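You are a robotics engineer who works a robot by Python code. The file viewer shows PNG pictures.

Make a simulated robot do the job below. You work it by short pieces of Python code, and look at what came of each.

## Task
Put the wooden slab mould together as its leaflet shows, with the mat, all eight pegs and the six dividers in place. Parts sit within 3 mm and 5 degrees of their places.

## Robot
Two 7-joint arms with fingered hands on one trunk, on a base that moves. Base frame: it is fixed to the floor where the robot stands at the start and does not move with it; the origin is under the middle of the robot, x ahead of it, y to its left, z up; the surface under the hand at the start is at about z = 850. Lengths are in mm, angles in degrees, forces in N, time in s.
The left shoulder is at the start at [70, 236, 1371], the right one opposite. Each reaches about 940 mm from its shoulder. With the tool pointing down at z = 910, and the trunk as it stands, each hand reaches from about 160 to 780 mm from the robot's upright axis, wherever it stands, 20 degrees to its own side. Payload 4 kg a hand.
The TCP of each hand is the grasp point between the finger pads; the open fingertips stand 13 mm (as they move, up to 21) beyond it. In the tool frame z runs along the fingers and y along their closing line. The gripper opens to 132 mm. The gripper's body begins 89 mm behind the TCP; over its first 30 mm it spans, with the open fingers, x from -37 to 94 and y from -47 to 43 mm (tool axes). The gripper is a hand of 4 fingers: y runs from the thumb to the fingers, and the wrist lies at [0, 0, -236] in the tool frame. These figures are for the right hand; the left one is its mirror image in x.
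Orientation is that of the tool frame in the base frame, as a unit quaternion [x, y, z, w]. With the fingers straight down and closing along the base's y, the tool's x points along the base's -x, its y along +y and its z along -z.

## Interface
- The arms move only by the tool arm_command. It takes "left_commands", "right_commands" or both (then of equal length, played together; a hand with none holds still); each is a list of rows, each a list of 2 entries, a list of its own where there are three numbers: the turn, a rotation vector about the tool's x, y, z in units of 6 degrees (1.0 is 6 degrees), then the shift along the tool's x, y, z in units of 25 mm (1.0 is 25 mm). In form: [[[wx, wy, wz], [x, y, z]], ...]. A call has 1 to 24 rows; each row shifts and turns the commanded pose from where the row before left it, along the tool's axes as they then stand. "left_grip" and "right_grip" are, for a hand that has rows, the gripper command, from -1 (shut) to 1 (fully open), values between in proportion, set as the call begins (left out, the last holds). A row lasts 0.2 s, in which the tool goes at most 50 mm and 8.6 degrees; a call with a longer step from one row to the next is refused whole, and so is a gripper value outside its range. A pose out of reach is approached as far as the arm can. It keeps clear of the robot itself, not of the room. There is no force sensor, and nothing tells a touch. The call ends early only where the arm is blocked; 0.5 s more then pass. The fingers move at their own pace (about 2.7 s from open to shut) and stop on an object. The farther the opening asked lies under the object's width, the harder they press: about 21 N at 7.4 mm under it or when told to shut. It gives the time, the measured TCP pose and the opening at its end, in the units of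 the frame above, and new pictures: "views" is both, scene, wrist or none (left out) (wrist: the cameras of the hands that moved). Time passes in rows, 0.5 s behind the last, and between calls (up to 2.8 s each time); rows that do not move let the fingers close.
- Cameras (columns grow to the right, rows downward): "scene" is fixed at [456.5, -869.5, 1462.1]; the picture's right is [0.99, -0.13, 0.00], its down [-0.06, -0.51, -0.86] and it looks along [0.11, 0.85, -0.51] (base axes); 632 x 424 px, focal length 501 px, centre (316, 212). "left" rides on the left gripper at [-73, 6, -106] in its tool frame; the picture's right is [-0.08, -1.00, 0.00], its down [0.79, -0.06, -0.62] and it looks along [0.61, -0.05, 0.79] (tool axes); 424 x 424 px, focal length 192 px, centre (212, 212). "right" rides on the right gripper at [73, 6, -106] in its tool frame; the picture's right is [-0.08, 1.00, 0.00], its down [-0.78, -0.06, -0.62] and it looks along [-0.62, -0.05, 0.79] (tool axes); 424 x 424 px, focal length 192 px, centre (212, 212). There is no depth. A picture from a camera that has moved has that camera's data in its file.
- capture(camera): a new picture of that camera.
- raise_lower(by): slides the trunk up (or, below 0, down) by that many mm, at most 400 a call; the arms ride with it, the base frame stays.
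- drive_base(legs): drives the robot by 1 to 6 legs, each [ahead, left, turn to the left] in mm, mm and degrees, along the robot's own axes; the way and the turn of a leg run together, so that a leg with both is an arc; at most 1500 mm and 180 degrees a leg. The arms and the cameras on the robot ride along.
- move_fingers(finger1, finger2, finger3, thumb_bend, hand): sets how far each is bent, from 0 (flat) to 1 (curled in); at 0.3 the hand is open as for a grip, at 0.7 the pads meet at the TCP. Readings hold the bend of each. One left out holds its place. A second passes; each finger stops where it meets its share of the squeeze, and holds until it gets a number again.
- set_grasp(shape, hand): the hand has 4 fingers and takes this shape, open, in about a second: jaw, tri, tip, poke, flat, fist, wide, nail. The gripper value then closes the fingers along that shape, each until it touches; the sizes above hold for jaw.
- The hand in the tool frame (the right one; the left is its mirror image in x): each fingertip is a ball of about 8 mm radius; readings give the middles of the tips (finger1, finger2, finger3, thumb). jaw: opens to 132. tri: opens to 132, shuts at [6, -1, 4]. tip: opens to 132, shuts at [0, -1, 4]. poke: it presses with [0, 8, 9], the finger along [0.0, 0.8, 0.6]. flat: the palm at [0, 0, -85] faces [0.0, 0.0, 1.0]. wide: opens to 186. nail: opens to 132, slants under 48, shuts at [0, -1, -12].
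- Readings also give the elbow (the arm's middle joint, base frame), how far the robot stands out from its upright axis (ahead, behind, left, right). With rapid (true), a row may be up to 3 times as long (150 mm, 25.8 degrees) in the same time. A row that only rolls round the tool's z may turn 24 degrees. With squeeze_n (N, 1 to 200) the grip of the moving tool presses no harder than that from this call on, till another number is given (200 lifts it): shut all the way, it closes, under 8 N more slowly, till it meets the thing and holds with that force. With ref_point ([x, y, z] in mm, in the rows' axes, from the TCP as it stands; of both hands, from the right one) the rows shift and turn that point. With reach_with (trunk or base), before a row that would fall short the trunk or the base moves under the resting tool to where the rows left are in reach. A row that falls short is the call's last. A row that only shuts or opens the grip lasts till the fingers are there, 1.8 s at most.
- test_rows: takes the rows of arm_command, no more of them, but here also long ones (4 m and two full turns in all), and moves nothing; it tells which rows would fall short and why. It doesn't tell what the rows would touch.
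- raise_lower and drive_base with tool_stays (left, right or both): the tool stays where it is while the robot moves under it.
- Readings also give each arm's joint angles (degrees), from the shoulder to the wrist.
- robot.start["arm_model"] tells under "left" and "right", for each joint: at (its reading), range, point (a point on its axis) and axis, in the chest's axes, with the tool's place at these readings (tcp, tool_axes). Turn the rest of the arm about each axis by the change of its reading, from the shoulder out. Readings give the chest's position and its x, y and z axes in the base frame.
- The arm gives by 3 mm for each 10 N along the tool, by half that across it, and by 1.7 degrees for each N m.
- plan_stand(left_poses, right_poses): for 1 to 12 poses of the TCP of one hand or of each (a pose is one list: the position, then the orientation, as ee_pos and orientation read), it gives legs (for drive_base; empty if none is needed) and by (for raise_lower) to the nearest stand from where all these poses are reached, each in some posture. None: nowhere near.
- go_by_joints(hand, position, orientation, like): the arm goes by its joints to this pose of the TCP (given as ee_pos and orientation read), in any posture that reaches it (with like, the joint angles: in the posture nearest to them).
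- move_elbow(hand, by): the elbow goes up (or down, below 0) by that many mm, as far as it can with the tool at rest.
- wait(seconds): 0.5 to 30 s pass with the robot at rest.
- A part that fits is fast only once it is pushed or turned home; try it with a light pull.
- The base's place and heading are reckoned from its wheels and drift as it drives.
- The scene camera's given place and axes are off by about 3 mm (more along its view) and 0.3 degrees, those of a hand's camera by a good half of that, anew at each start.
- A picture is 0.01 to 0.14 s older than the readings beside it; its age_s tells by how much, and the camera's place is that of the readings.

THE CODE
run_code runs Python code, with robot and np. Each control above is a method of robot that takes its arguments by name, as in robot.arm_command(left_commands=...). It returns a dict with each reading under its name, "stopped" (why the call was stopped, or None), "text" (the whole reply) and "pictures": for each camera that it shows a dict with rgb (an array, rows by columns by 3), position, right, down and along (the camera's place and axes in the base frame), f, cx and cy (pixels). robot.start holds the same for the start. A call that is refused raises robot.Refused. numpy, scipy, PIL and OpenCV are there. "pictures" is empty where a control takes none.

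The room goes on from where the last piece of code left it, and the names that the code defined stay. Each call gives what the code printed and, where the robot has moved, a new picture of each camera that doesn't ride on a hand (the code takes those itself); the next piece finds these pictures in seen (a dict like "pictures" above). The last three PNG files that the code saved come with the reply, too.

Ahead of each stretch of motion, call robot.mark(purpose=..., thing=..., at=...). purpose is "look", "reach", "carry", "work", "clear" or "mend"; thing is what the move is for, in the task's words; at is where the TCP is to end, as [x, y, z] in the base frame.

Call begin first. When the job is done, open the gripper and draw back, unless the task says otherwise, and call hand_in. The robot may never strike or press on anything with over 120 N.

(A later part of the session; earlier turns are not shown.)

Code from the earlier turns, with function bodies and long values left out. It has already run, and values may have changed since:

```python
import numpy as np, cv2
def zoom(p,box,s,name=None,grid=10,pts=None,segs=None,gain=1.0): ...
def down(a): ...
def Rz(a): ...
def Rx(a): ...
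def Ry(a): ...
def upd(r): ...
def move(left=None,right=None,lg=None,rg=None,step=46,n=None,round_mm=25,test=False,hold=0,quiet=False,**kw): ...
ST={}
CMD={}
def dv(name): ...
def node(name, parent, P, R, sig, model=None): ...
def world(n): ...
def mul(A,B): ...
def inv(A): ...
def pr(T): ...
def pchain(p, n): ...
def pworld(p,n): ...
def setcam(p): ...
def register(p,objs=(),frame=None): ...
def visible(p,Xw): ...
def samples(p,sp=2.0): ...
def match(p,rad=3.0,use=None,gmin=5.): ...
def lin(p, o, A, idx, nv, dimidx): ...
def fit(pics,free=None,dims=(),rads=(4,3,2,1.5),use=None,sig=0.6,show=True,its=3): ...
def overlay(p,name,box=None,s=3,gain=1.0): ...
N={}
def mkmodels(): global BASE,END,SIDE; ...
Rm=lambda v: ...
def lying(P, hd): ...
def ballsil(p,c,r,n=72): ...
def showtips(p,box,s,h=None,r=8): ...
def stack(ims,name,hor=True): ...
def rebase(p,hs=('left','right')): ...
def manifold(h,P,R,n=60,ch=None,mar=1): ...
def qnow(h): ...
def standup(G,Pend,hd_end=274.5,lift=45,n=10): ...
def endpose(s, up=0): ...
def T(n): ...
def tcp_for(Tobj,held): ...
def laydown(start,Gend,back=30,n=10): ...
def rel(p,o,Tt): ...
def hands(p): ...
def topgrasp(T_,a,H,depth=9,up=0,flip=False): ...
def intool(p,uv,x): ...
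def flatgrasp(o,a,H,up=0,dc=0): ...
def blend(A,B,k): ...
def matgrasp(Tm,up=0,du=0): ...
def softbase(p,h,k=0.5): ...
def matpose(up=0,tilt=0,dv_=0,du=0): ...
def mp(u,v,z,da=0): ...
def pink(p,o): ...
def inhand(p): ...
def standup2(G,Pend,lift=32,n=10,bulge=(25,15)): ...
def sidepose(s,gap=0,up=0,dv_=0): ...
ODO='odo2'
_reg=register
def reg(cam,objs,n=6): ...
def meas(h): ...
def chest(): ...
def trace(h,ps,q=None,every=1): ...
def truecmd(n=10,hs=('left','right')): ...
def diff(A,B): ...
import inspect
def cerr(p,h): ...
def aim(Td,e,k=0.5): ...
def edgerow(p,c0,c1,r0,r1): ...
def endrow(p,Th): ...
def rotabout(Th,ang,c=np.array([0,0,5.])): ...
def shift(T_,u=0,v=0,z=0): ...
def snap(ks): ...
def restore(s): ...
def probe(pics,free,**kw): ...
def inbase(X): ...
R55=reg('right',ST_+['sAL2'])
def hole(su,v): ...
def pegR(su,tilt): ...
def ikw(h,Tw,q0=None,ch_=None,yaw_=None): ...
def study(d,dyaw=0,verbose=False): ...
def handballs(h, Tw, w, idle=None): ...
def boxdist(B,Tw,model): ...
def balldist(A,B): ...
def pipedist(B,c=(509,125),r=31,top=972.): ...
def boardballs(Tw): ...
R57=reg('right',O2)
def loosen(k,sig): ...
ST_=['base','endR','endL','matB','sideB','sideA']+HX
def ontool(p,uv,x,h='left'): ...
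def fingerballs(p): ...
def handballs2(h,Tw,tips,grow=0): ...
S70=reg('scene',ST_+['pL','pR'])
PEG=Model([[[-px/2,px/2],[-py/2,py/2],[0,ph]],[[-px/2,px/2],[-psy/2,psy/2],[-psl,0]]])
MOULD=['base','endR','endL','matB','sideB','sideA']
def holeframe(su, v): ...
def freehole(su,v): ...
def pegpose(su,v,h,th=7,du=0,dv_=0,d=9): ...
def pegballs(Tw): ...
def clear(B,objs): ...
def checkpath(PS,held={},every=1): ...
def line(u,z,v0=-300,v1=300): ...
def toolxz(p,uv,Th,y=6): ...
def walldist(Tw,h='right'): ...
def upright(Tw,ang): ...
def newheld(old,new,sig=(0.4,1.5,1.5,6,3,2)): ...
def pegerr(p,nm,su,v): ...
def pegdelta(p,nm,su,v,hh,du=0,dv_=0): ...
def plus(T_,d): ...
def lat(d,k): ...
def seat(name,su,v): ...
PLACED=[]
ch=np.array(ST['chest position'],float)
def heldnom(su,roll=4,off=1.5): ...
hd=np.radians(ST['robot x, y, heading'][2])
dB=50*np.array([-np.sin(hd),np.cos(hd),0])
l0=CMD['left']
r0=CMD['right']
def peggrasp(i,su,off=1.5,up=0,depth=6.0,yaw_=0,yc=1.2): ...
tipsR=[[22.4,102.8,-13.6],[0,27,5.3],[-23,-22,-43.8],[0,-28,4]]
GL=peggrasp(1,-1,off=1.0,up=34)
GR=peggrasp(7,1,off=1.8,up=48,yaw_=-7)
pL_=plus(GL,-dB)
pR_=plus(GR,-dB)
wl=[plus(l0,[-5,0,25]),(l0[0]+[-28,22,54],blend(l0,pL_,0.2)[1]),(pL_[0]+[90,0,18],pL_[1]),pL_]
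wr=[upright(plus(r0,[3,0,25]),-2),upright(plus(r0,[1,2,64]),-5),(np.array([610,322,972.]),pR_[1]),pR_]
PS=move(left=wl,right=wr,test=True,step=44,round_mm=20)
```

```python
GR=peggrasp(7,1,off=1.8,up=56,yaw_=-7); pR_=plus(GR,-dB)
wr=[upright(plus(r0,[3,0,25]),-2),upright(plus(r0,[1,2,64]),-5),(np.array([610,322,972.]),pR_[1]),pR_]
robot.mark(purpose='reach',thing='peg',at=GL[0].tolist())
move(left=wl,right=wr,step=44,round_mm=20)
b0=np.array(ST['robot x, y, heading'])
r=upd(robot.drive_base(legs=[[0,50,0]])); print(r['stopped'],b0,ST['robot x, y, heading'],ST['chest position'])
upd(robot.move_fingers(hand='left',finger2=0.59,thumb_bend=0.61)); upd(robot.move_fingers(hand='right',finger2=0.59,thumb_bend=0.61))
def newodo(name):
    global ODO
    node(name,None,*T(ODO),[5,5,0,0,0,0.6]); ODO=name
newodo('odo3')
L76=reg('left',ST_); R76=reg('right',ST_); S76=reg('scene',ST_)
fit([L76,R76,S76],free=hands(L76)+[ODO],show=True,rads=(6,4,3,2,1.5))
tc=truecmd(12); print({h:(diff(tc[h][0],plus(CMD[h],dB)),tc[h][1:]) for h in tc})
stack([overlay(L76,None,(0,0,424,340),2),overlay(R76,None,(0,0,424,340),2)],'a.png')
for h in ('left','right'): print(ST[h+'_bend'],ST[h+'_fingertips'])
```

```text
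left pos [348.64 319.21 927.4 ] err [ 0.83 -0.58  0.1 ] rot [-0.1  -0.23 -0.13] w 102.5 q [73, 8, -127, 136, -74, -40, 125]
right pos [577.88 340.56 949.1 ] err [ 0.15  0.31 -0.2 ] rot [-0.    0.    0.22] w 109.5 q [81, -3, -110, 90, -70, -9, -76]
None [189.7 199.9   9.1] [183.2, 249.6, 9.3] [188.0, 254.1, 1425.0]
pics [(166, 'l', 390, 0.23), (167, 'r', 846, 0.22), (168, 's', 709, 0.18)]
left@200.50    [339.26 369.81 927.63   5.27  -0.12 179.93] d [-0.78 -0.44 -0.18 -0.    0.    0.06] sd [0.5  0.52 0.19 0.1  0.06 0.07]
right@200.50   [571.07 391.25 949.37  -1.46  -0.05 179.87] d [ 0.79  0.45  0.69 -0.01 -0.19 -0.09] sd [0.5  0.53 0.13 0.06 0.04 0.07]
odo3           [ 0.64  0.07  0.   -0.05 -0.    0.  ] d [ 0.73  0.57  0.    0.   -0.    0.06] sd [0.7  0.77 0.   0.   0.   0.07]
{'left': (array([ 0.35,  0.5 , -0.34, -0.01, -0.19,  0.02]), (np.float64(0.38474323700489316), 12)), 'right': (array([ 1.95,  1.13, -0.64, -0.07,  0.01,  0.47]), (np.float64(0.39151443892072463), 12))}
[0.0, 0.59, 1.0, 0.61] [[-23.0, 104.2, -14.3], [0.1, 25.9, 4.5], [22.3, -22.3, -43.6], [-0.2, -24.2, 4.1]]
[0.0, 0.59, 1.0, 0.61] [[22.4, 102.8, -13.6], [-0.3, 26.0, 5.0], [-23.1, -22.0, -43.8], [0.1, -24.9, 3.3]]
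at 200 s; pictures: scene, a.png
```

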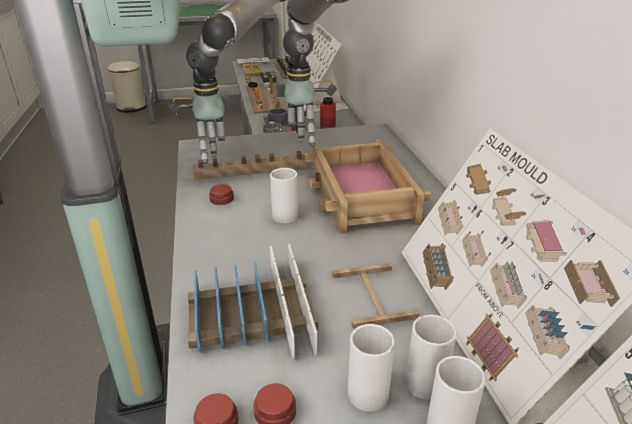

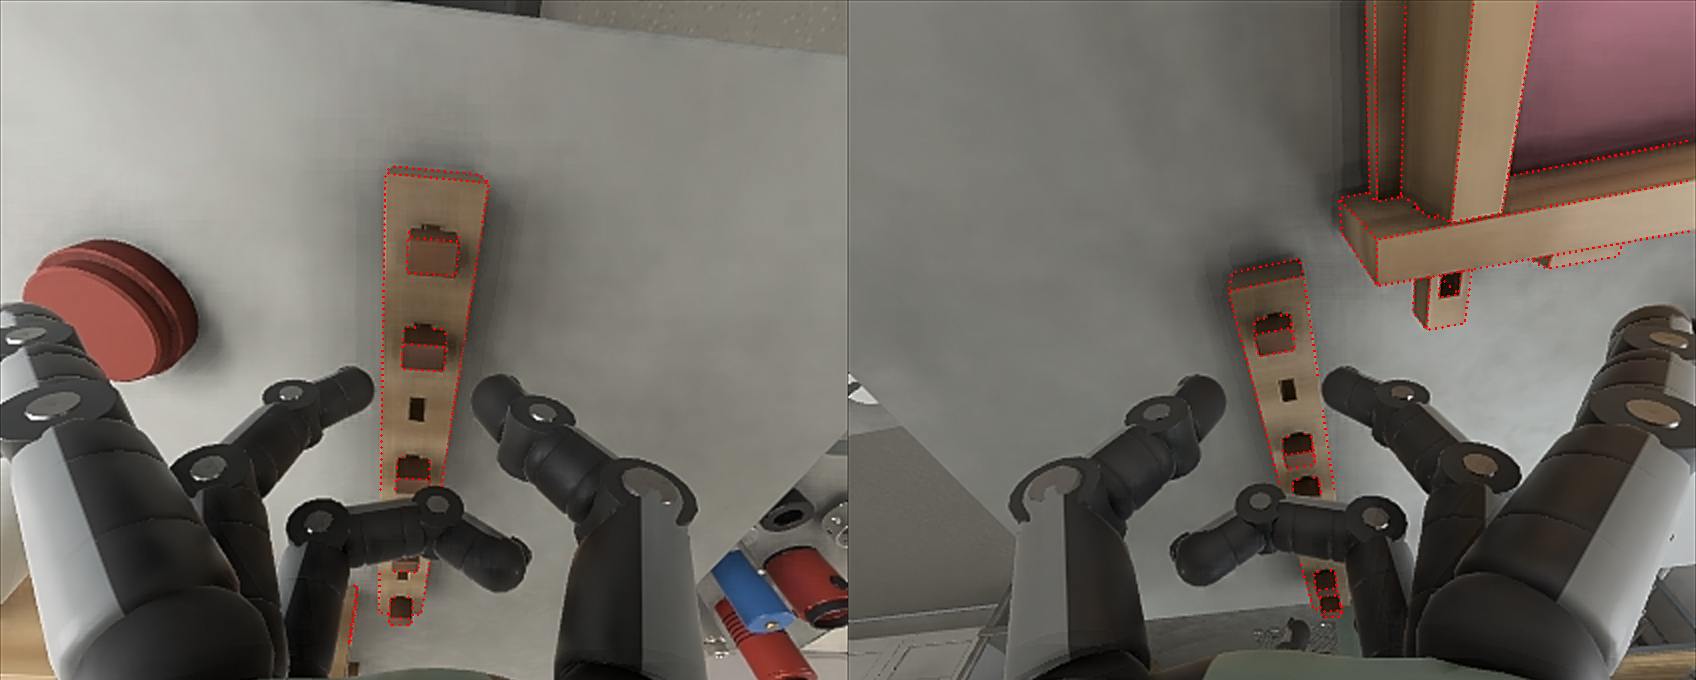

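```python
for h in tc: CMD[h]=tc[h][0]
for p in (L76,R76,S76): p['cmd']=dict(CMD)
eL=cerr(L76,'left'); eR=cerr(R76,'right'); print(eL,eR)
GL=peggrasp(1,-1,off=1.0); GR=peggrasp(7,1,off=1.8,yaw_=-7)
move(left=[aim(GL,eL,0.5)],right=[aim(GR,eR,0.5)],n=5)
L77=reg('left',ST_); R77=reg('right',ST_); S77=reg('scene',ST_)
fit([L77,R77,S77],free=hands(L77),show=True)
def tooldiff(p,h,G): return G[1].T@(pworld(p,h)[0]-G[0])
for p,h,G in ((L77,'left',GL),(R77,'right',GR)): print(h,diff(pworld(p,h),G),cerr(p,h))
for p,h,k in ((L77,'left','peg1'),(R77,'right','peg7')): print(pr(mul(inv(pworld(p,h)),world(k))))
stack([overlay(L77,None,(130,100,300,280),5,gain=1.3),overlay(R77,None,(130,100,300,280),5,gain=1.3)],'a.png')
```

```text
[-0.03 -0.07  0.67 -0.05  0.06  0.03] [ 0.28  0.07  0.71 -0.06 -0.06 -0.15]
left pos [340.86 369.77 892.8 ] err [ 0.95  0.58 -0.16] rot [-0.13 -0.2  -0.06] w 116.6 q [69, 10, -130, 130, -69, -44, 115]
right pos [569.08 389.57 891.9 ] err [-0.6  -0.01 -1.04] rot [-0.37  0.21 -0.25] w 116.2 q [76, -5, -115, 83, -65, -11, -81]
pics [(169, 'l', 410, 0.23), (170, 'r', 808, 0.24), (171, 's', 672, 0.18)]
left@202.00    [340.15 369.6  893.15   5.27  -0.13 179.95] d [-0.66 -0.52  0.34 -0.02  0.02  0.06] sd [0.05 0.05 0.14 0.1  0.06 0.03]
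right@202.00   [568.44 389.85 893.46  -1.9    0.02 179.5 ] d [ 0.19 -0.3   1.08 -0.22 -0.11 -0.02] sd [0.05 0.04 0.06 0.05 0.04 0.03]
left [ 1.21  0.21 -0.15 -0.04 -0.14  0.04] [ 1.19  0.17  0.19 -0.07 -0.11  0.06]
right [-0.41 -0.2   0.16 -0.5   0.04 -0.12] [-0.26 -0.16  0.52 -0.53  0.01 -0.2 ]
[  -0.26    1.29   14.28   -0.07   -0.78 -179.9 ]
[ -1.39   0.86  14.8   -7.12   0.6  179.49]
at 202 s; pictures: scene, a.png
```

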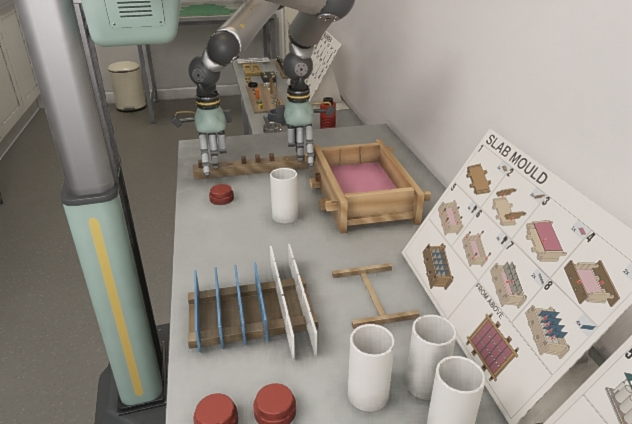

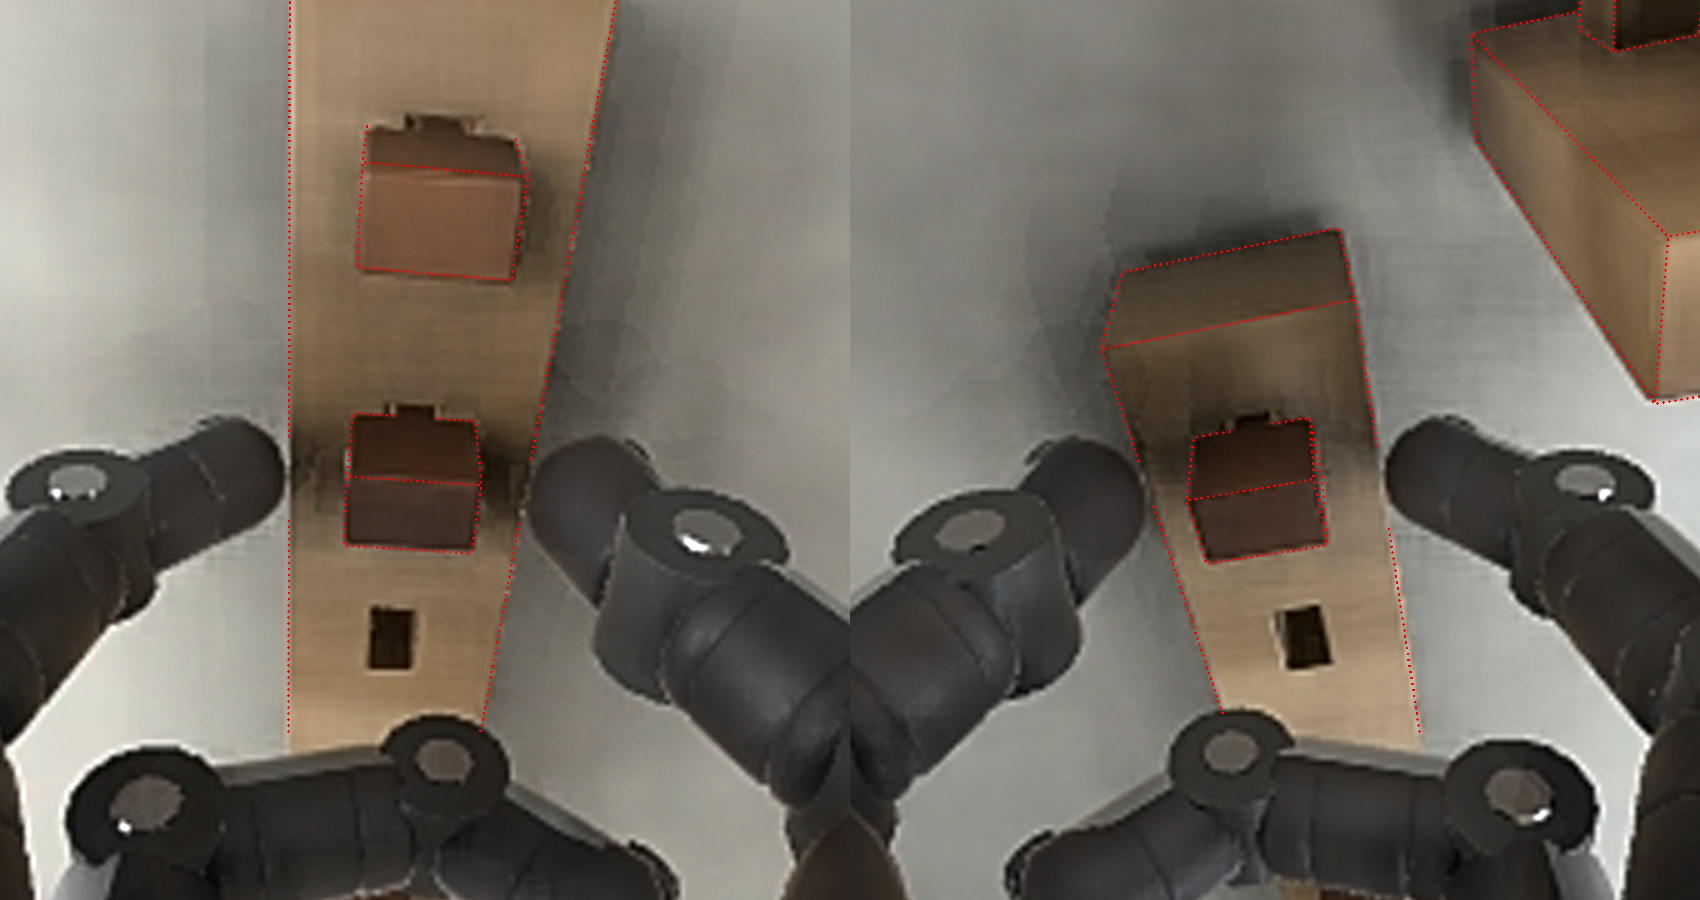

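```python
upd(robot.move_fingers(hand='left',finger2=0.652,thumb_bend=0.675)); print(ST['left_bend'],ST['left_fingertips'])
upd(robot.move_fingers(hand='right',finger2=0.652,thumb_bend=0.675))
for h in ('left','right'): print(ST[h+'_bend'],ST[h+'_fingertips'])
HL=mul(inv(pworld(L77,'left')),world('peg1')); HR=mul(inv(pworld(R77,'right')),world('peg7'))
node('pL','left',HL[0],HL[1],[0.5,1.5,1,5,4,3],PEG); node('pR','right',HR[0],Rx(180),[0.5,1.5,1,5,4,5],PEG)
for k in ('peg1','peg7'): ST_.remove(k)
OB=ST_+['pL','pR']
L78=reg('left',OB); R78=reg('right',OB)
fit([L78,R78],free=hands(L78)+['pL','pR'],show=True)
stack([overlay(L78,None,(165,140,255,230),10,gain=1.5),overlay(R78,None,(165,140,255,230),10,gain=1.5)],'a.png')
```

```text
[0.0, 0.66, 1.0, 0.67] [[-23.0, 104.2, -14.3], [-0.5, 15.4, 5.1], [22.3, -22.3, -43.6], [-0.8, -16.3, 3.8]]
[0.0, 0.64, 1.0, 0.66] [[-23.0, 104.2, -14.3], [-0.2, 19.6, 4.6], [22.3, -22.3, -43.6], [-0.4, -12.6, 2.0]]
[0.0, 0.65, 1.0, 0.67] [[22.4, 102.8, -13.6], [-0.2, 17.2, 5.1], [-23.1, -22.0, -43.8], [0.0, -15.3, 3.5]]
pics [(172, 'l', 388, 0.2), (173, 'r', 758, 0.24)]
left@204.70    [339.96 370.17 892.5    5.3   -0.24 179.94] d [-0.36 -0.19  0.46  0.01 -0.1   0.04] sd [0.06 0.05 0.17 0.1  0.07 0.03]
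right@204.70   [568.13 390.2  893.95  -1.84  -0.01 179.6 ] d [-0.03 -0.24  1.08 -0.21 -0.14  0.02] sd [0.05 0.05 0.07 0.05 0.04 0.03]
pL             [   0.09    2.79   12.66    0.03    1.54 -174.11] d [ 0.34  1.5  -1.62  5.79  2.32  0.05] sd [0.29 0.32 0.37 1.29 1.04 1.22]
pR             [  -1.28    1.62   14.96   -3.44    0.1  -177.3 ] d [ 0.12  0.76  0.16  2.7   0.02 -3.45] sd [0.38 0.54 0.48 2.31 1.79 2.06]
at 205 s; pictures: scene, a.png
```

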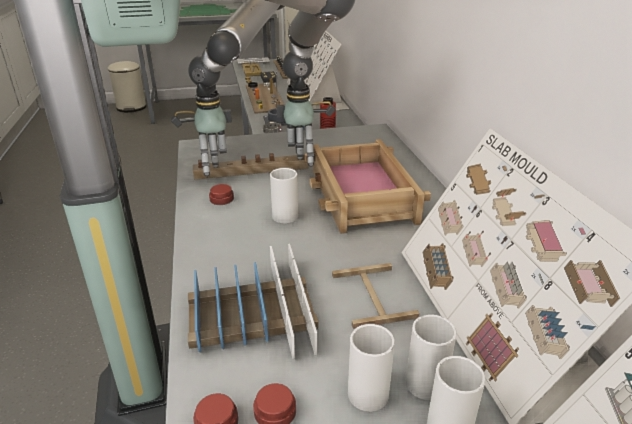

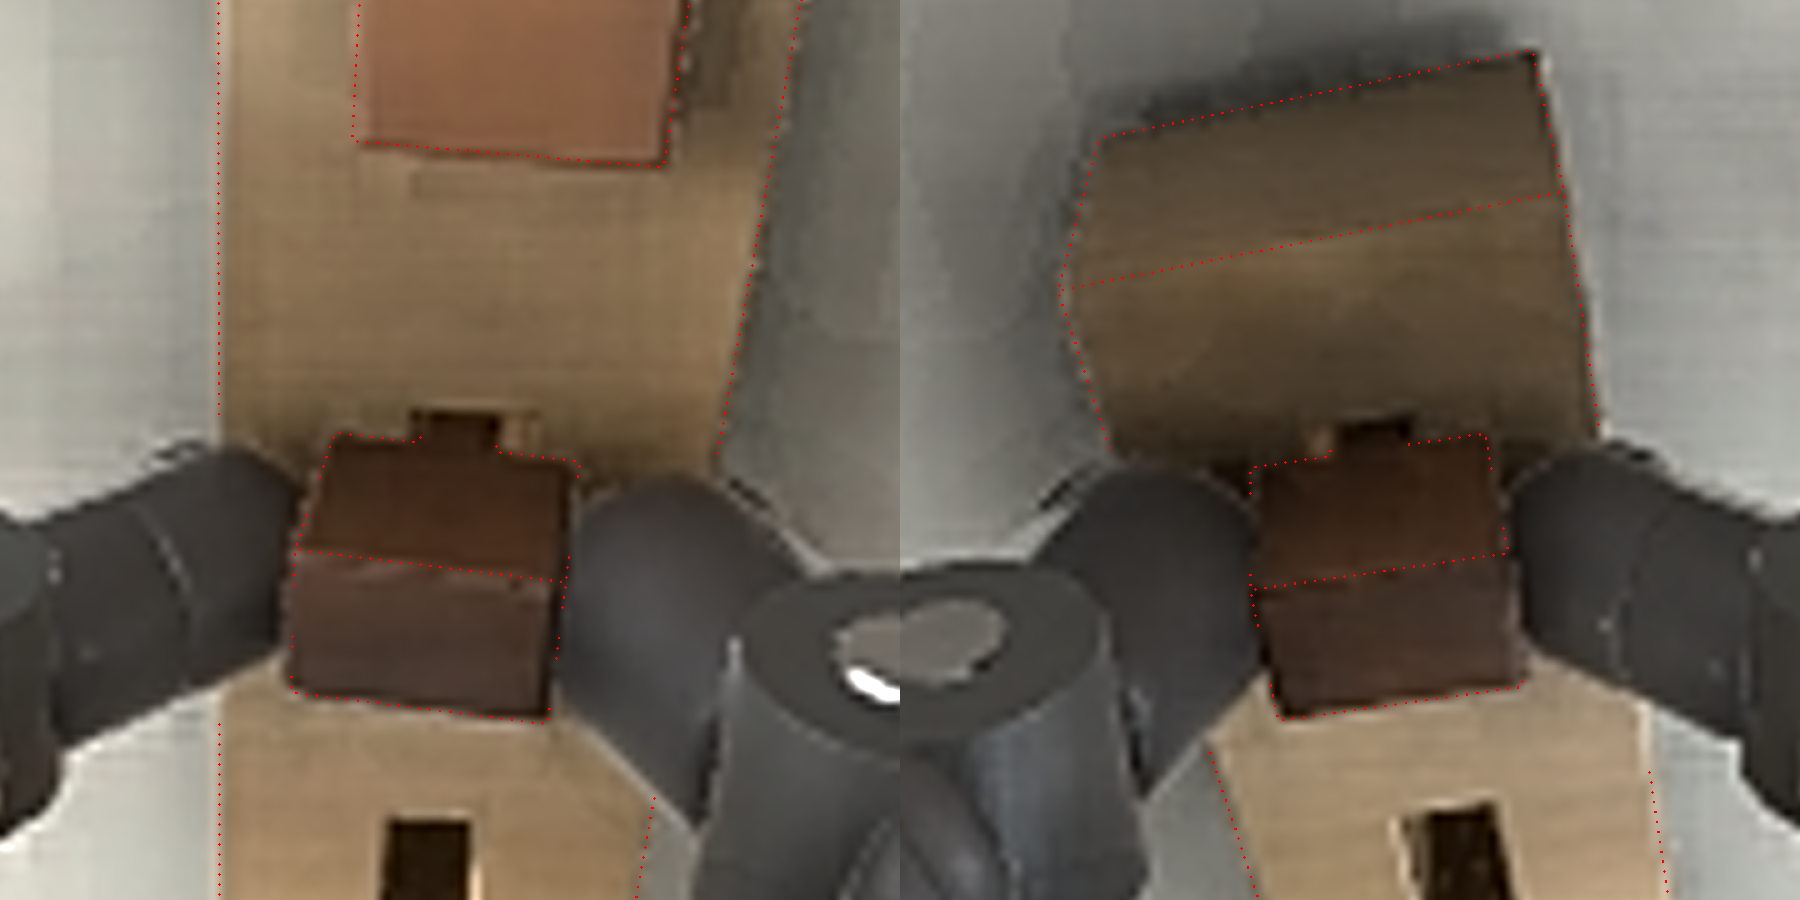

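```python
def circ(c,r,z,n=36): return [(np.array([c[0]+r*np.cos(a),c[1]+r*np.sin(a),z]),np.array([c[0]+r*np.cos(a+.08),c[1]+r*np.sin(a+.08),z])) for a in np.linspace(0,2*np.pi,n,endpoint=False)]
for p in (R57,S70,R55): setcam(p)
sg=circ((509,125),31,972)
stack([zoom(R57,(300,0,424,160),4,grid=0,segs=sg),zoom(R55,(350,150,424,270),5,grid=0,segs=sg),zoom(S70,(260,160,310,230),9,grid=0,segs=sg)],'a.png')
l0=CMD['left']; r0=CMD['right']
HLo=tcp_for(pegpose(-1,-55,7,th=8,du=-0.5),'pL'); HRo=tcp_for(pegpose(1,55,7,th=5.5,du=0.5),'pR')
wl=[plus(l0,[0,1,36]),(l0[0]+[30,-14,78],l0[1]),(np.array([560,275,985.]),HLo[1]),(HLo[0]+[-14,22,62],HLo[1]),(HLo[0]+[-7,0,24],HLo[1]),HLo]
wr=[plus(r0,[0,0.5,36]),plus(r0,[6,-3,92]),upright((HRo[0]+[2,0,70],HRo[1]),-4),upright((HRo[0]+[4,0,33],HRo[1]),-3),HRo]
PS=move(left=wl,right=wr,test=True,step=34,round_mm=20); checkpath(PS,{'left':'pL','right':'pR'}); print([round(walldist(T_),1) for T_ in PS['right'][-6:]])
for h,nm,su,v,th in (('left','pL',-1,-55,8),('right','pR',1,55,5.5)):
    for hh in (0,-6,-8):
        Tw=tcp_for(pegpose(su,v,hh,th=th),nm); B=handballs2(h,Tw,ST[h+'_fingertips']); print(h,hh,[clear(B[i*18:i*18+18],MOULD+PLACED) for i in range(4)],round(pipedist(B),1))
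```

```text
16 rows: every row is in reach
left fingertips at the last pose, as now bent (base frame): [[585.0, 40.0, 942.0], [605.0, 124.0, 917.0], [619.0, 171.0, 964.0], [602.0, 156.0, 917.0]]
right fingertips at the last pose, as now bent (base frame): [[834.0, 166.0, 938.0], [808.0, 250.0, 918.0], [789.0, 291.0, 967.0], [807.0, 282.0, 917.0]]
 | l [340. 370. 906.] holder 15.1 pipe 190 peg: holder -2.7 pipe 255 | r [570. 390. 904.] sideA 7.2 pipe 141 peg: holder -2.7 pipe 230 | L-R 139
 | l [343. 368. 932.] peg0 40.5 pipe 187 peg: holder 16.5 pipe 252 | r [570. 390. 928.] sideA 12.3 pipe 141 peg: holder 10.0 pipe 230 | L-R 136
 | l [361. 360. 958.] holder 68.0 pipe 168 peg: holder 42.8 pipe 235 | r [573. 388. 956.] sideA 33.3 pipe 141 peg: holder 38.7 pipe 229 | L-R 122
 | l [387. 348. 972.] peg3 71.0 pipe 142 peg: peg3 49.1 pipe 212 | r [581. 384. 983.] sideA 46.5 pipe 143 peg: sideA 37.9 pipe 227 | L-R 107
 | l [417. 335. 974.] peg3 70.4 pipe 112 peg: peg3 53.1 pipe 187 | r [606. 371. 986.] sideA 43.1 pipe 148 peg: sideA 24.1 pipe 223 | L-R 105
 | l [447. 323. 977.] peg4 77.2 pipe 85 peg: peg4 65.3 pipe 164 | r [632. 358. 987.] endL 44.8 pipe 157 peg: sideA 21.1 pipe 222 | L-R 103
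 | l [477. 310. 979.] peg4 86.3 pipe 60 peg: peg4 79.0 pipe 144 | r [657. 345. 988.] endL 45.0 pipe 170 peg: endL 20.9 pipe 224 | L-R 101
 | l [507. 297. 981.] endL 86.4 pipe 41 peg: endL 71.9 pipe 129 | r [683. 332. 988.] endL 46.3 pipe 185 peg: endL 19.5 pipe 229 | L-R 99
 | l [537. 285. 983.] endL 69.5 pipe 33 peg: endL 55.3 pipe 119 | r [709. 319. 989.] endL 46.4 pipe 204 peg: endL 21.0 pipe 238 | L-R 97
 | l [562. 265. 985.] sideA 59.7 pipe 32 peg: sideA 41.3 pipe 107 | r [735. 306. 990.] endL 47.3 pipe 221 peg: endL 28.9 pipe 248 | L-R 101
 | l [571. 234. 984.] sideA 54.7 pipe 29 peg: sideA 35.0 pipe 84 | r [760. 293. 991.] sideB 50.7 pipe 235 peg: sideB 27.8 pipe 262 | L-R 122
 | l [580. 202. 983.] sideA 50.4 pipe 35 peg: sideA 29.4 pipe 64 | r [786. 280. 992.] sideB 48.7 pipe 251 peg: sideB 22.9 pipe 277 | L-R 144
 | l [588. 171. 981.] sideA 45.1 pipe 45 peg: sideA 23.1 pipe 53 | r [810. 268. 986.] sideB 44.7 pipe 266 peg: sideB 19.0 pipe 293 | L-R 165
 | l [595. 151. 957.] sideA 22.8 pipe 46 peg: sideA 11.4 pipe 51 | r [813. 267. 957.] sideB 20.0 pipe 265 peg: sideB 8.5 pipe 295 | L-R 172
 | l [600. 143. 933.] sideA 7.0 pipe 43 peg: sideA 6.3 pipe 56 | r [811. 267. 934.] sideB 5.7 pipe 263 peg: sideB 5.1 pipe 292 | L-R 170
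 | l [604. 143. 920.] sideA 3.5 pipe 32 peg: sideA 2.8 pipe 59 | r [809. 267. 923.] sideB 4.1 pipe 263 peg: sideB 2.9 pipe 290 | L-R 166
[np.float64(63.8), np.float64(38.9), np.float64(15.4), np.float64(10.8), np.float64(9.2), np.float64(8.6)]
left 0 ['endR 20.7', 'sideA 3.2', 'sideA 7.1', 'sideA 2.1'] 25.3
left -6 ['endR 16.1', 'sideA 2.4', 'sideA 1.2', 'sideA 1.3'] 19.4
left -8 ['endR 14.5', 'sideA 2.1', 'sideA -0.8', 'sideA 1.0'] 17.4
right 0 ['sideB 22.7', 'sideB 2.9', 'sideB 9.6', 'sideB 3.8'] 261.6
right -6 ['sideB 22.0', 'sideB 2.2', 'sideB 3.6', 'sideB 3.2'] 261.0
right -8 ['sideB 21.8', 'sideB 2.0', 'sideB 1.7', 'sideB 3.0'] 260.8
at 205 s; pictures: scene, a.png
```

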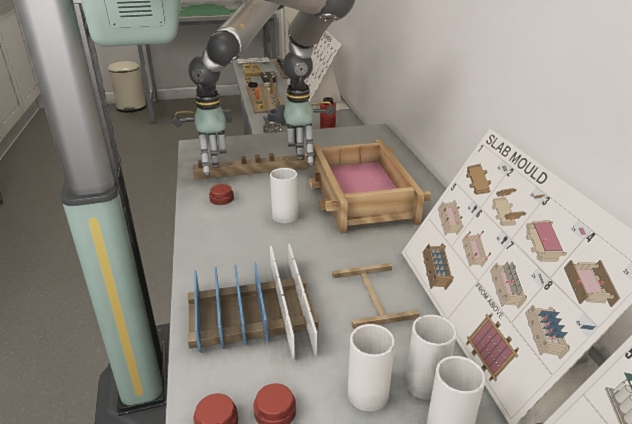

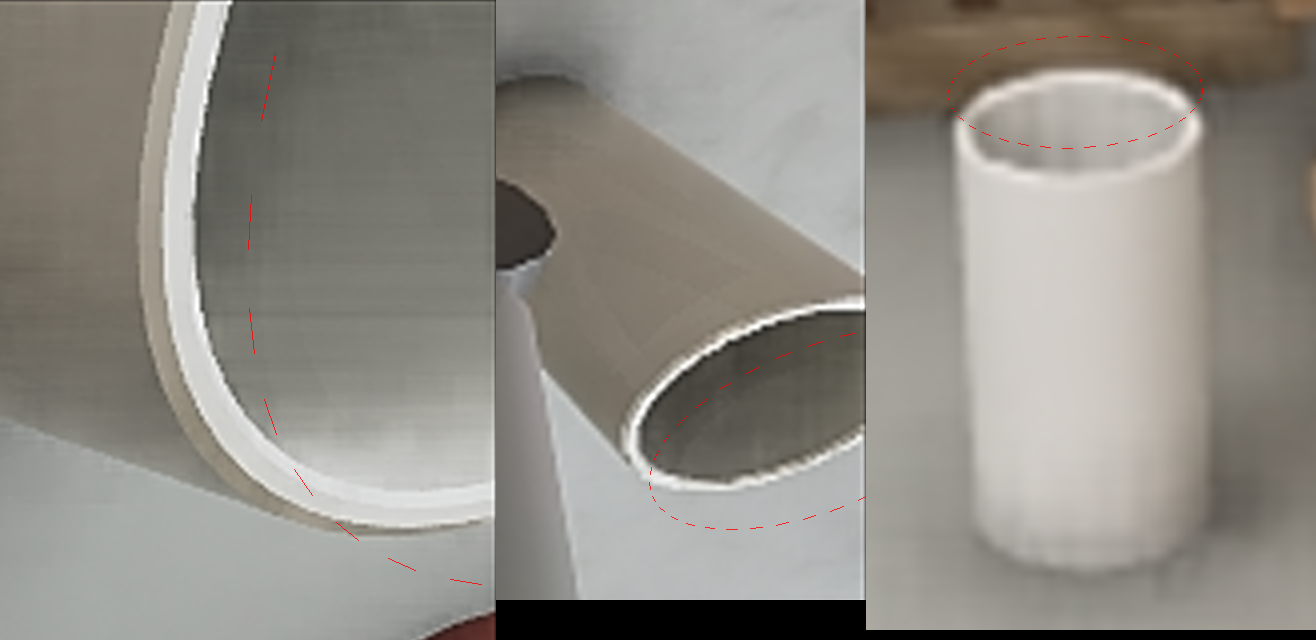

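```python
wl[0]=plus(l0,[0,1,40]); wr[0]=plus(r0,[0,0.5,40])
robot.mark(purpose='carry',thing='peg',at=HLo[0].tolist())
move(left=wl,right=wr,step=30,round_mm=16)
for h in ('left','right'): print(ST[h+'_bend'],ST[h+'_fingertips'])
loosen('pL',[0.4,1.5,1.5,6,3,3]); loosen('pR',[0.4,1.5,1.5,6,3,4])
L79=reg('left',OB); R79=reg('right',OB); S79=reg('scene',OB)
for k in ('sideA','sideB'): loosen(k,[0.7,0.5,0.1,0.1,0.5,0.2])
fit([L79,R79,S79],free=hands(L79)+['sideA','sideB'],show=True,use=MOULD+PLACED)
fit([L79,R79,S79],free=['pL','pR'],show='obj',use=['pL','pR'])
pegerr(L79,'pL',-1,-55); pegerr(R79,'pR',1,55); print(cerr(L79,'left'),cerr(R79,'right'))
stack([overlay(L79,None,(180,135,245,215),12,gain=1.3),overlay(R79,None,(180,135,245,215),12,gain=1.3)],'a.png')
stack([overlay(L79,None,(0,0,424,340),2),overlay(R79,None,(0,0,424,340),2)],'b.png')
```

```text
left pos [605.37 142.74 920.5 ] err [ 1.5  -0.21  0.53] rot [ 0.01  0.01 -0.1 ] w 104.2 q [78, -14, -115, 80, -61, -15, 88]
right pos [810.38 268.16 922.8 ] err [1.21 1.34 0.23] rot [-0.03 -0.25 -0.12] w 106.2 q [81, -5, -128, 38, -64, 25, -122]
[0.0, 0.63, 1.0, 0.66] [[-23.0, 104.2, -14.3], [-0.2, 19.6, 4.6], [22.3, -22.3, -43.6], [0.4, -12.2, 0.6]]
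[0.0, 0.65, 1.0, 0.67] [[22.4, 102.8, -13.6], [-0.2, 17.2, 5.1], [-23.1, -22.0, -43.8], [0.5, -14.4, 4.0]]
pics [(174, 'l', 970, 0.2), (175, 'r', 783, 0.19), (176, 's', 436, 0.2)]
left@209.50    [602.92 143.28 920.28   4.    -6.43 174.  ] d [-1.79 -0.29  0.1  -0.06 -0.02 -0.17] sd [0.07 0.08 0.08 0.04 0.04 0.03]
right@209.50   [808.76 267.23 923.08   0.67   5.34 176.92] d [-0.47 -1.74 -0.07 -0.07  0.16 -0.13] sd [0.08 0.1  0.09 0.06 0.05 0.04]
sideA          [-86.57   1.12  -0.12 -90.17   0.07   0.59] d [ 0.14  0.69 -0.09  0.02 -0.21  0.  ] sd [0.12 0.15 0.08 0.05 0.09 0.05]
sideB          [ 86.56  -0.09  -0.16 -90.08  -0.03   0.06] d [-0.07 -0.16 -0.08 -0.01  0.59 -0.09] sd [0.12 0.16 0.08 0.06 0.1  0.06]
pics [(174, 'l', 58, 0.34), (175, 'r', 49, 0.21), (176, 's', 5, 0.16)]
pL             [   0.19    3.47   12.74   -0.34    0.86 -168.9 ] d [ 0.1   0.68  0.08  5.21 -0.7  -0.47] sd [0.33 0.21 0.63 0.71 0.72 1.29]
pR             [  -1.28    1.82   14.9    -3.16    2.24 -174.73] d [-0.01  0.2  -0.06  2.69  1.98  0.23] sd [0.36 0.19 0.57 0.78 0.96 1.54]
pL tip [-102.81    1.32    7.31] axis meets top at u 101.88 v 1.97 free 94.22..107.51 -> centre 100.86 lean u -7.2 v -5.1 yaw 0.1
pR tip [103.09   0.6    7.49] axis meets top at u 102.66 v 0.93 free 93.81..107.51 -> centre 100.66 lean u 3.2 v -2.5 yaw -0.4
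[-0.18 -0.12  0.32 -0.13  0.02 -0.24] [ 0.47 -0.23  0.51 -0.05 -0.09 -0.22]
at 210 s; pictures: scene, a.png, b.png
```

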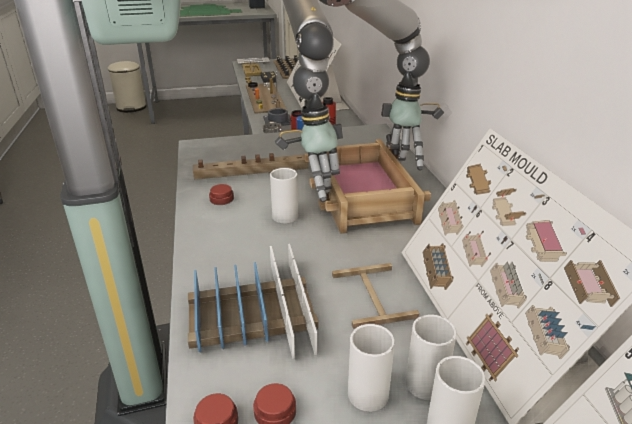

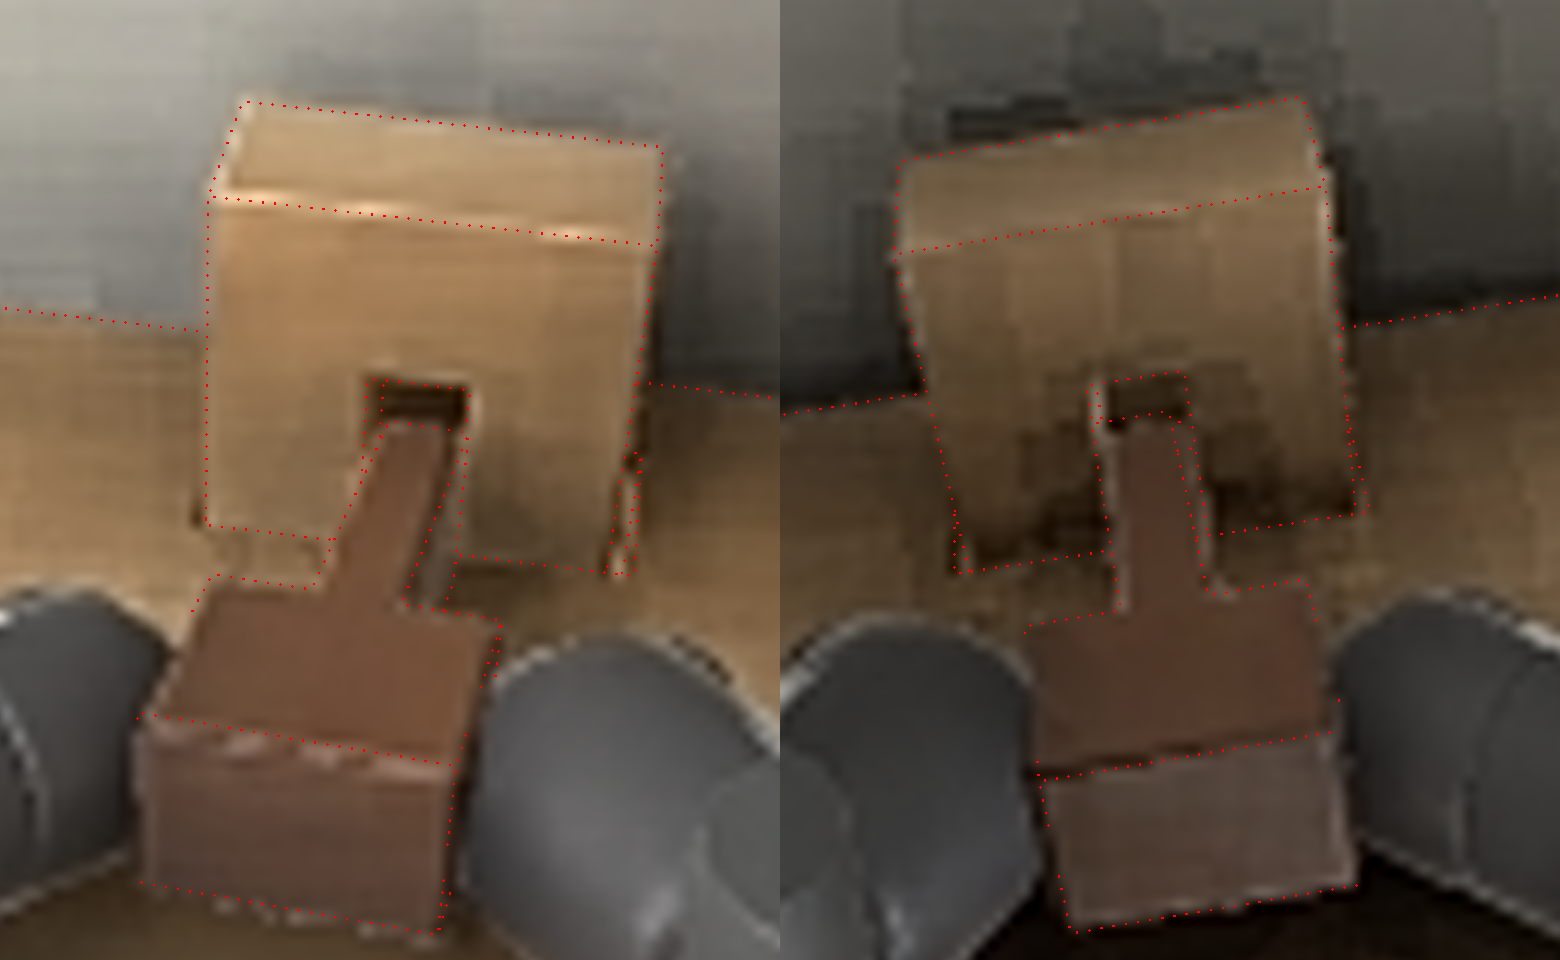

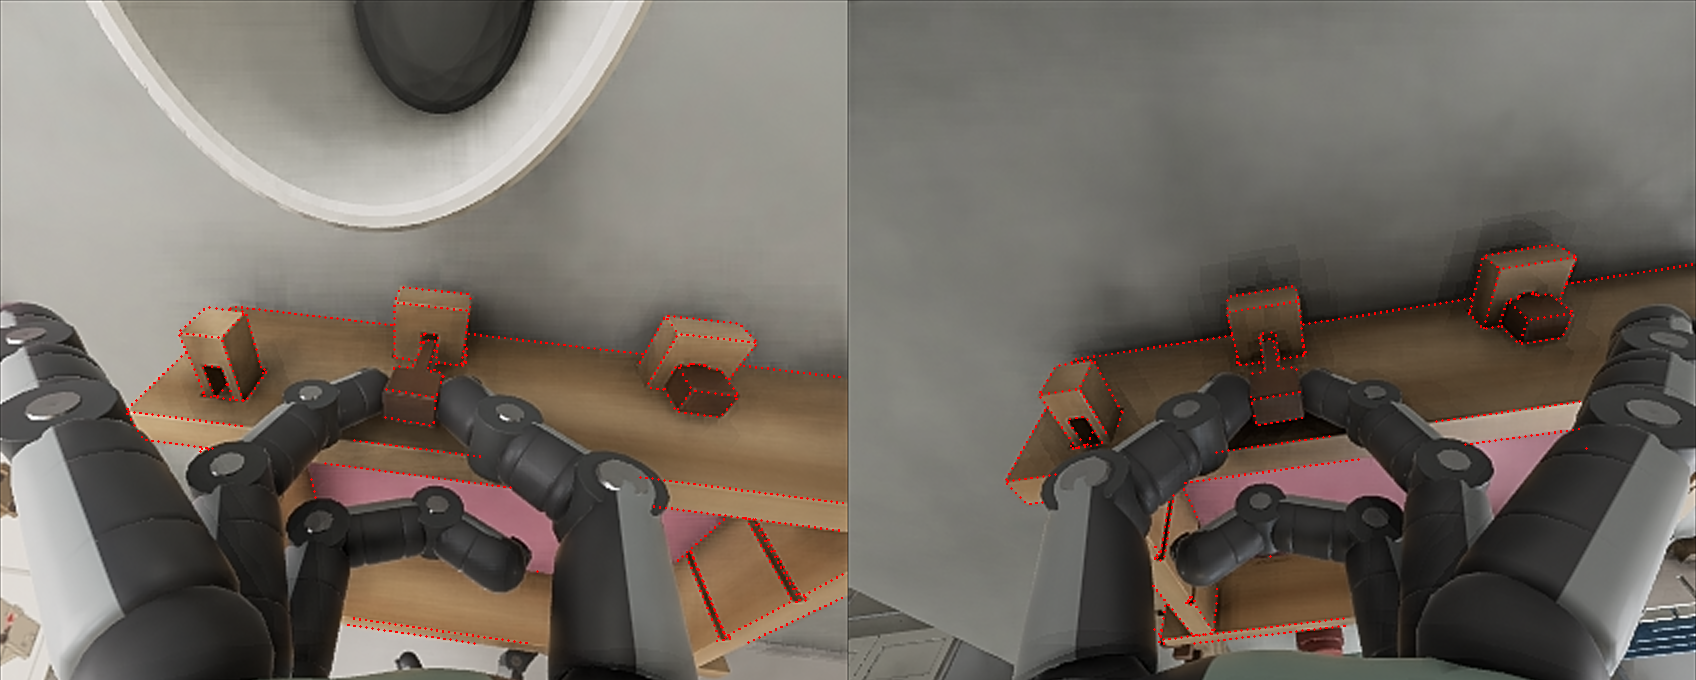

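```python
def pegtarget(p,h,nm,su,v,hh,th,k=0.6,du=0,dv_=0):
    F=holeframe(su,v); uf,a,b=freehole(su,v); R=Ry(su*th)
    Tp=mul(F,(np.array([su*(max(uf,a)+b)/2+du,dv_,0])+R@[0,0,dv('psl')+hh],R))
    return aim(tcp_for(Tp,nm),cerr(p,h),k)
tl=pegtarget(L79,'left','pL',-1,-55,2,7.5,du=-0.2); tr=pegtarget(R79,'right','pR',1,55,2,3.5,du=0.2)
print(diff(tl,CMD['left']),diff(tr,CMD['right']),walldist(tr))
move(left=[tl],right=[tr],n=3)
for h in ('left','right'): print(ST[h+'_bend'],ST[h+'_fingertips'])
L80=reg('left',OB); R80=reg('right',OB); S80=reg('scene',OB)
fit([L80,R80,S80],free=hands(L80),show=True,use=MOULD+PLACED)
fit([L79,R79,L80,R80],free=['pL','pR'],show='obj',use=['pL','pR'])
pegerr(L80,'pL',-1,-55); pegerr(R80,'pR',1,55); print(cerr(L80,'left'),cerr(R80,'right'))
stack([overlay(L80,None,(180,135,245,215),12,gain=1.3),overlay(R80,None,(180,135,245,215),12,gain=1.3)],'a.png')
```

```text
[ 1.16  1.94 -5.59 -5.03 -0.64 -0.82] [-1.85  0.89 -5.41 -2.53  0.01  0.47] 9.873842430097568
left pos [605.17 145.24 914.3 ] err [ 0.14  0.35 -0.07] rot [0.02 0.11 0.11] w 104.2 q [77, -10, -115, 84, -54, -17, 86]
right pos [807.88 268.07 915.8 ] err [ 0.56  0.36 -1.36] rot [-0.13  0.07 -0.24] w 106.2 q [80, -9, -132, 32, -65, 28, -123]
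[0.0, 0.63, 1.0, 0.66] [[-23.0, 104.2, -14.3], [-0.2, 19.6, 4.6], [22.3, -22.3, -43.6], [0.4, -12.2, 0.6]]
[0.0, 0.65, 1.0, 0.67] [[22.4, 102.8, -13.6], [-0.2, 17.2, 5.1], [-23.1, -22.0, -43.8], [0.5, -14.4, 4.0]]
pics [(177, 'l', 881, 0.22), (178, 'r', 776, 0.2), (179, 's', 434, 0.19)]
left@210.80    [603.22 145.67 914.14   3.95  -6.66 169.01] d [-1.4  -0.25  0.07 -0.03 -0.02 -0.12] sd [0.06 0.08 0.05 0.04 0.04 0.03]
right@210.80   [806.42 268.1  917.04   0.76   5.52 174.38] d [-0.31 -1.23  0.63 -0.03  0.11 -0.1 ] sd [0.06 0.09 0.06 0.05 0.03 0.04]
pics [(174, 'l', 59, 0.51), (175, 'r', 46, 0.18), (177, 'l', 49, 0.4), (178, 'r', 43, 0.16)]
pL             [   0.2     3.4    12.64    0.26   -0.44 -168.22] d [ 0.11  0.61 -0.02  5.9  -1.97  0.18] sd [0.34 0.15 0.6  0.47 0.59 1.16]
pR             [  -1.23    2.25   15.09   -5.27    2.92 -177.27] d [ 0.05  0.63  0.13  0.25  2.81 -1.83] sd [0.36 0.19 0.54 0.72 0.92 1.22]
pL tip [-102.72    0.88    1.58] axis meets top at u 102.55 v 0.90 free 94.22..107.51 -> centre 100.86 lean u -6.3 v -0.8 yaw -0.7
pR tip [100.86  -1.55   1.43] axis meets top at u 100.78 v -1.61 free 93.81..107.51 -> centre 100.66 lean u 3.0 v 2.4 yaw 1.9
[-1.03  0.32 -0.23 -0.02  0.08 -0.04] [-0.02 -0.24 -0.12 -0.05  0.04 -0.36]
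at 211 s; pictures: scene, a.png
```

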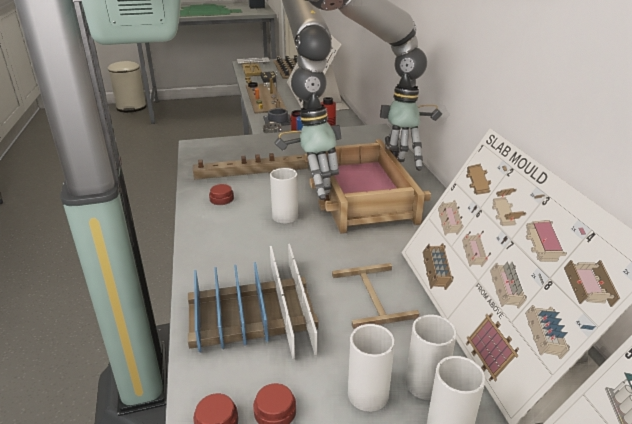

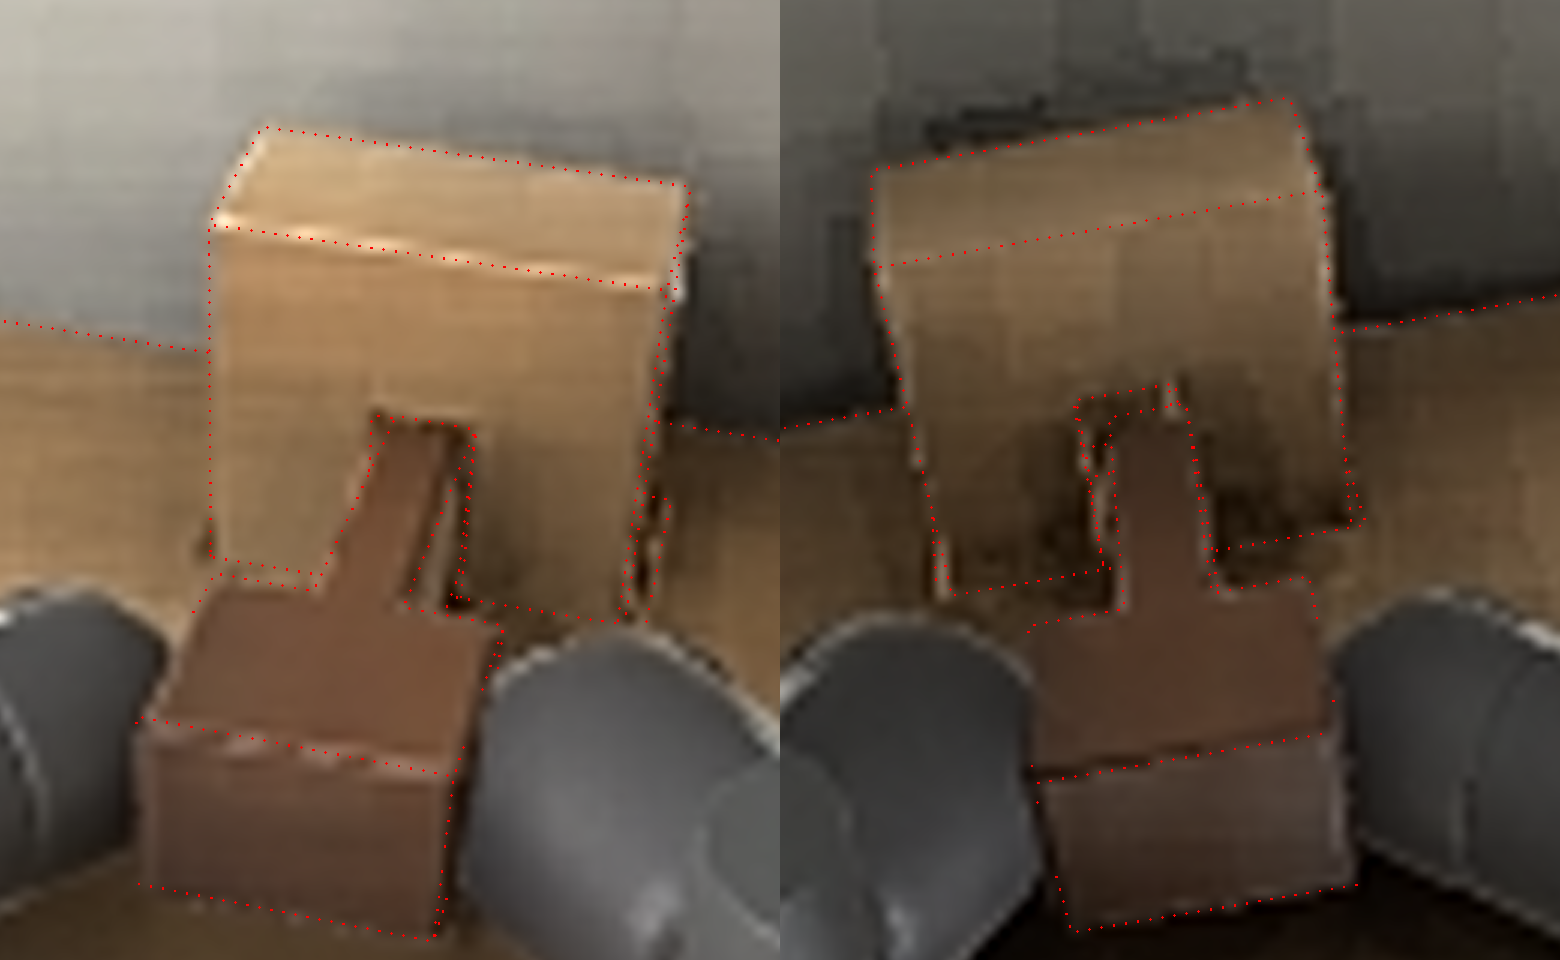

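```python
def chroma(p):
    a=p['rgb'].astype(np.float32)+3; r=np.log(a[...,0]/a[...,1]); return r
def chromapic(p,lo=0.15,hi=0.5):
    q=dict(p); c=np.clip((chroma(p)-lo)/(hi-lo),0,1)*255; q['rgb']=np.repeat(c[...,None],3,2); q.pop('sm',None); return q
bx=(192,155,232,205)
stack([zoom(L79,bx,11,grid=0,gain=1.8),zoom(L80,bx,11,grid=0,gain=1.8),zoom(R79,bx,11,grid=0,gain=2.2),zoom(R80,bx,11,grid=0,gain=2.2)],'a.png')
stack([overlay(chromapic(p),None,bx,11) for p in (L79,L80,R79,R80)],'b.png')
```

```text
at 211 s; pictures: a.png, b.png
```

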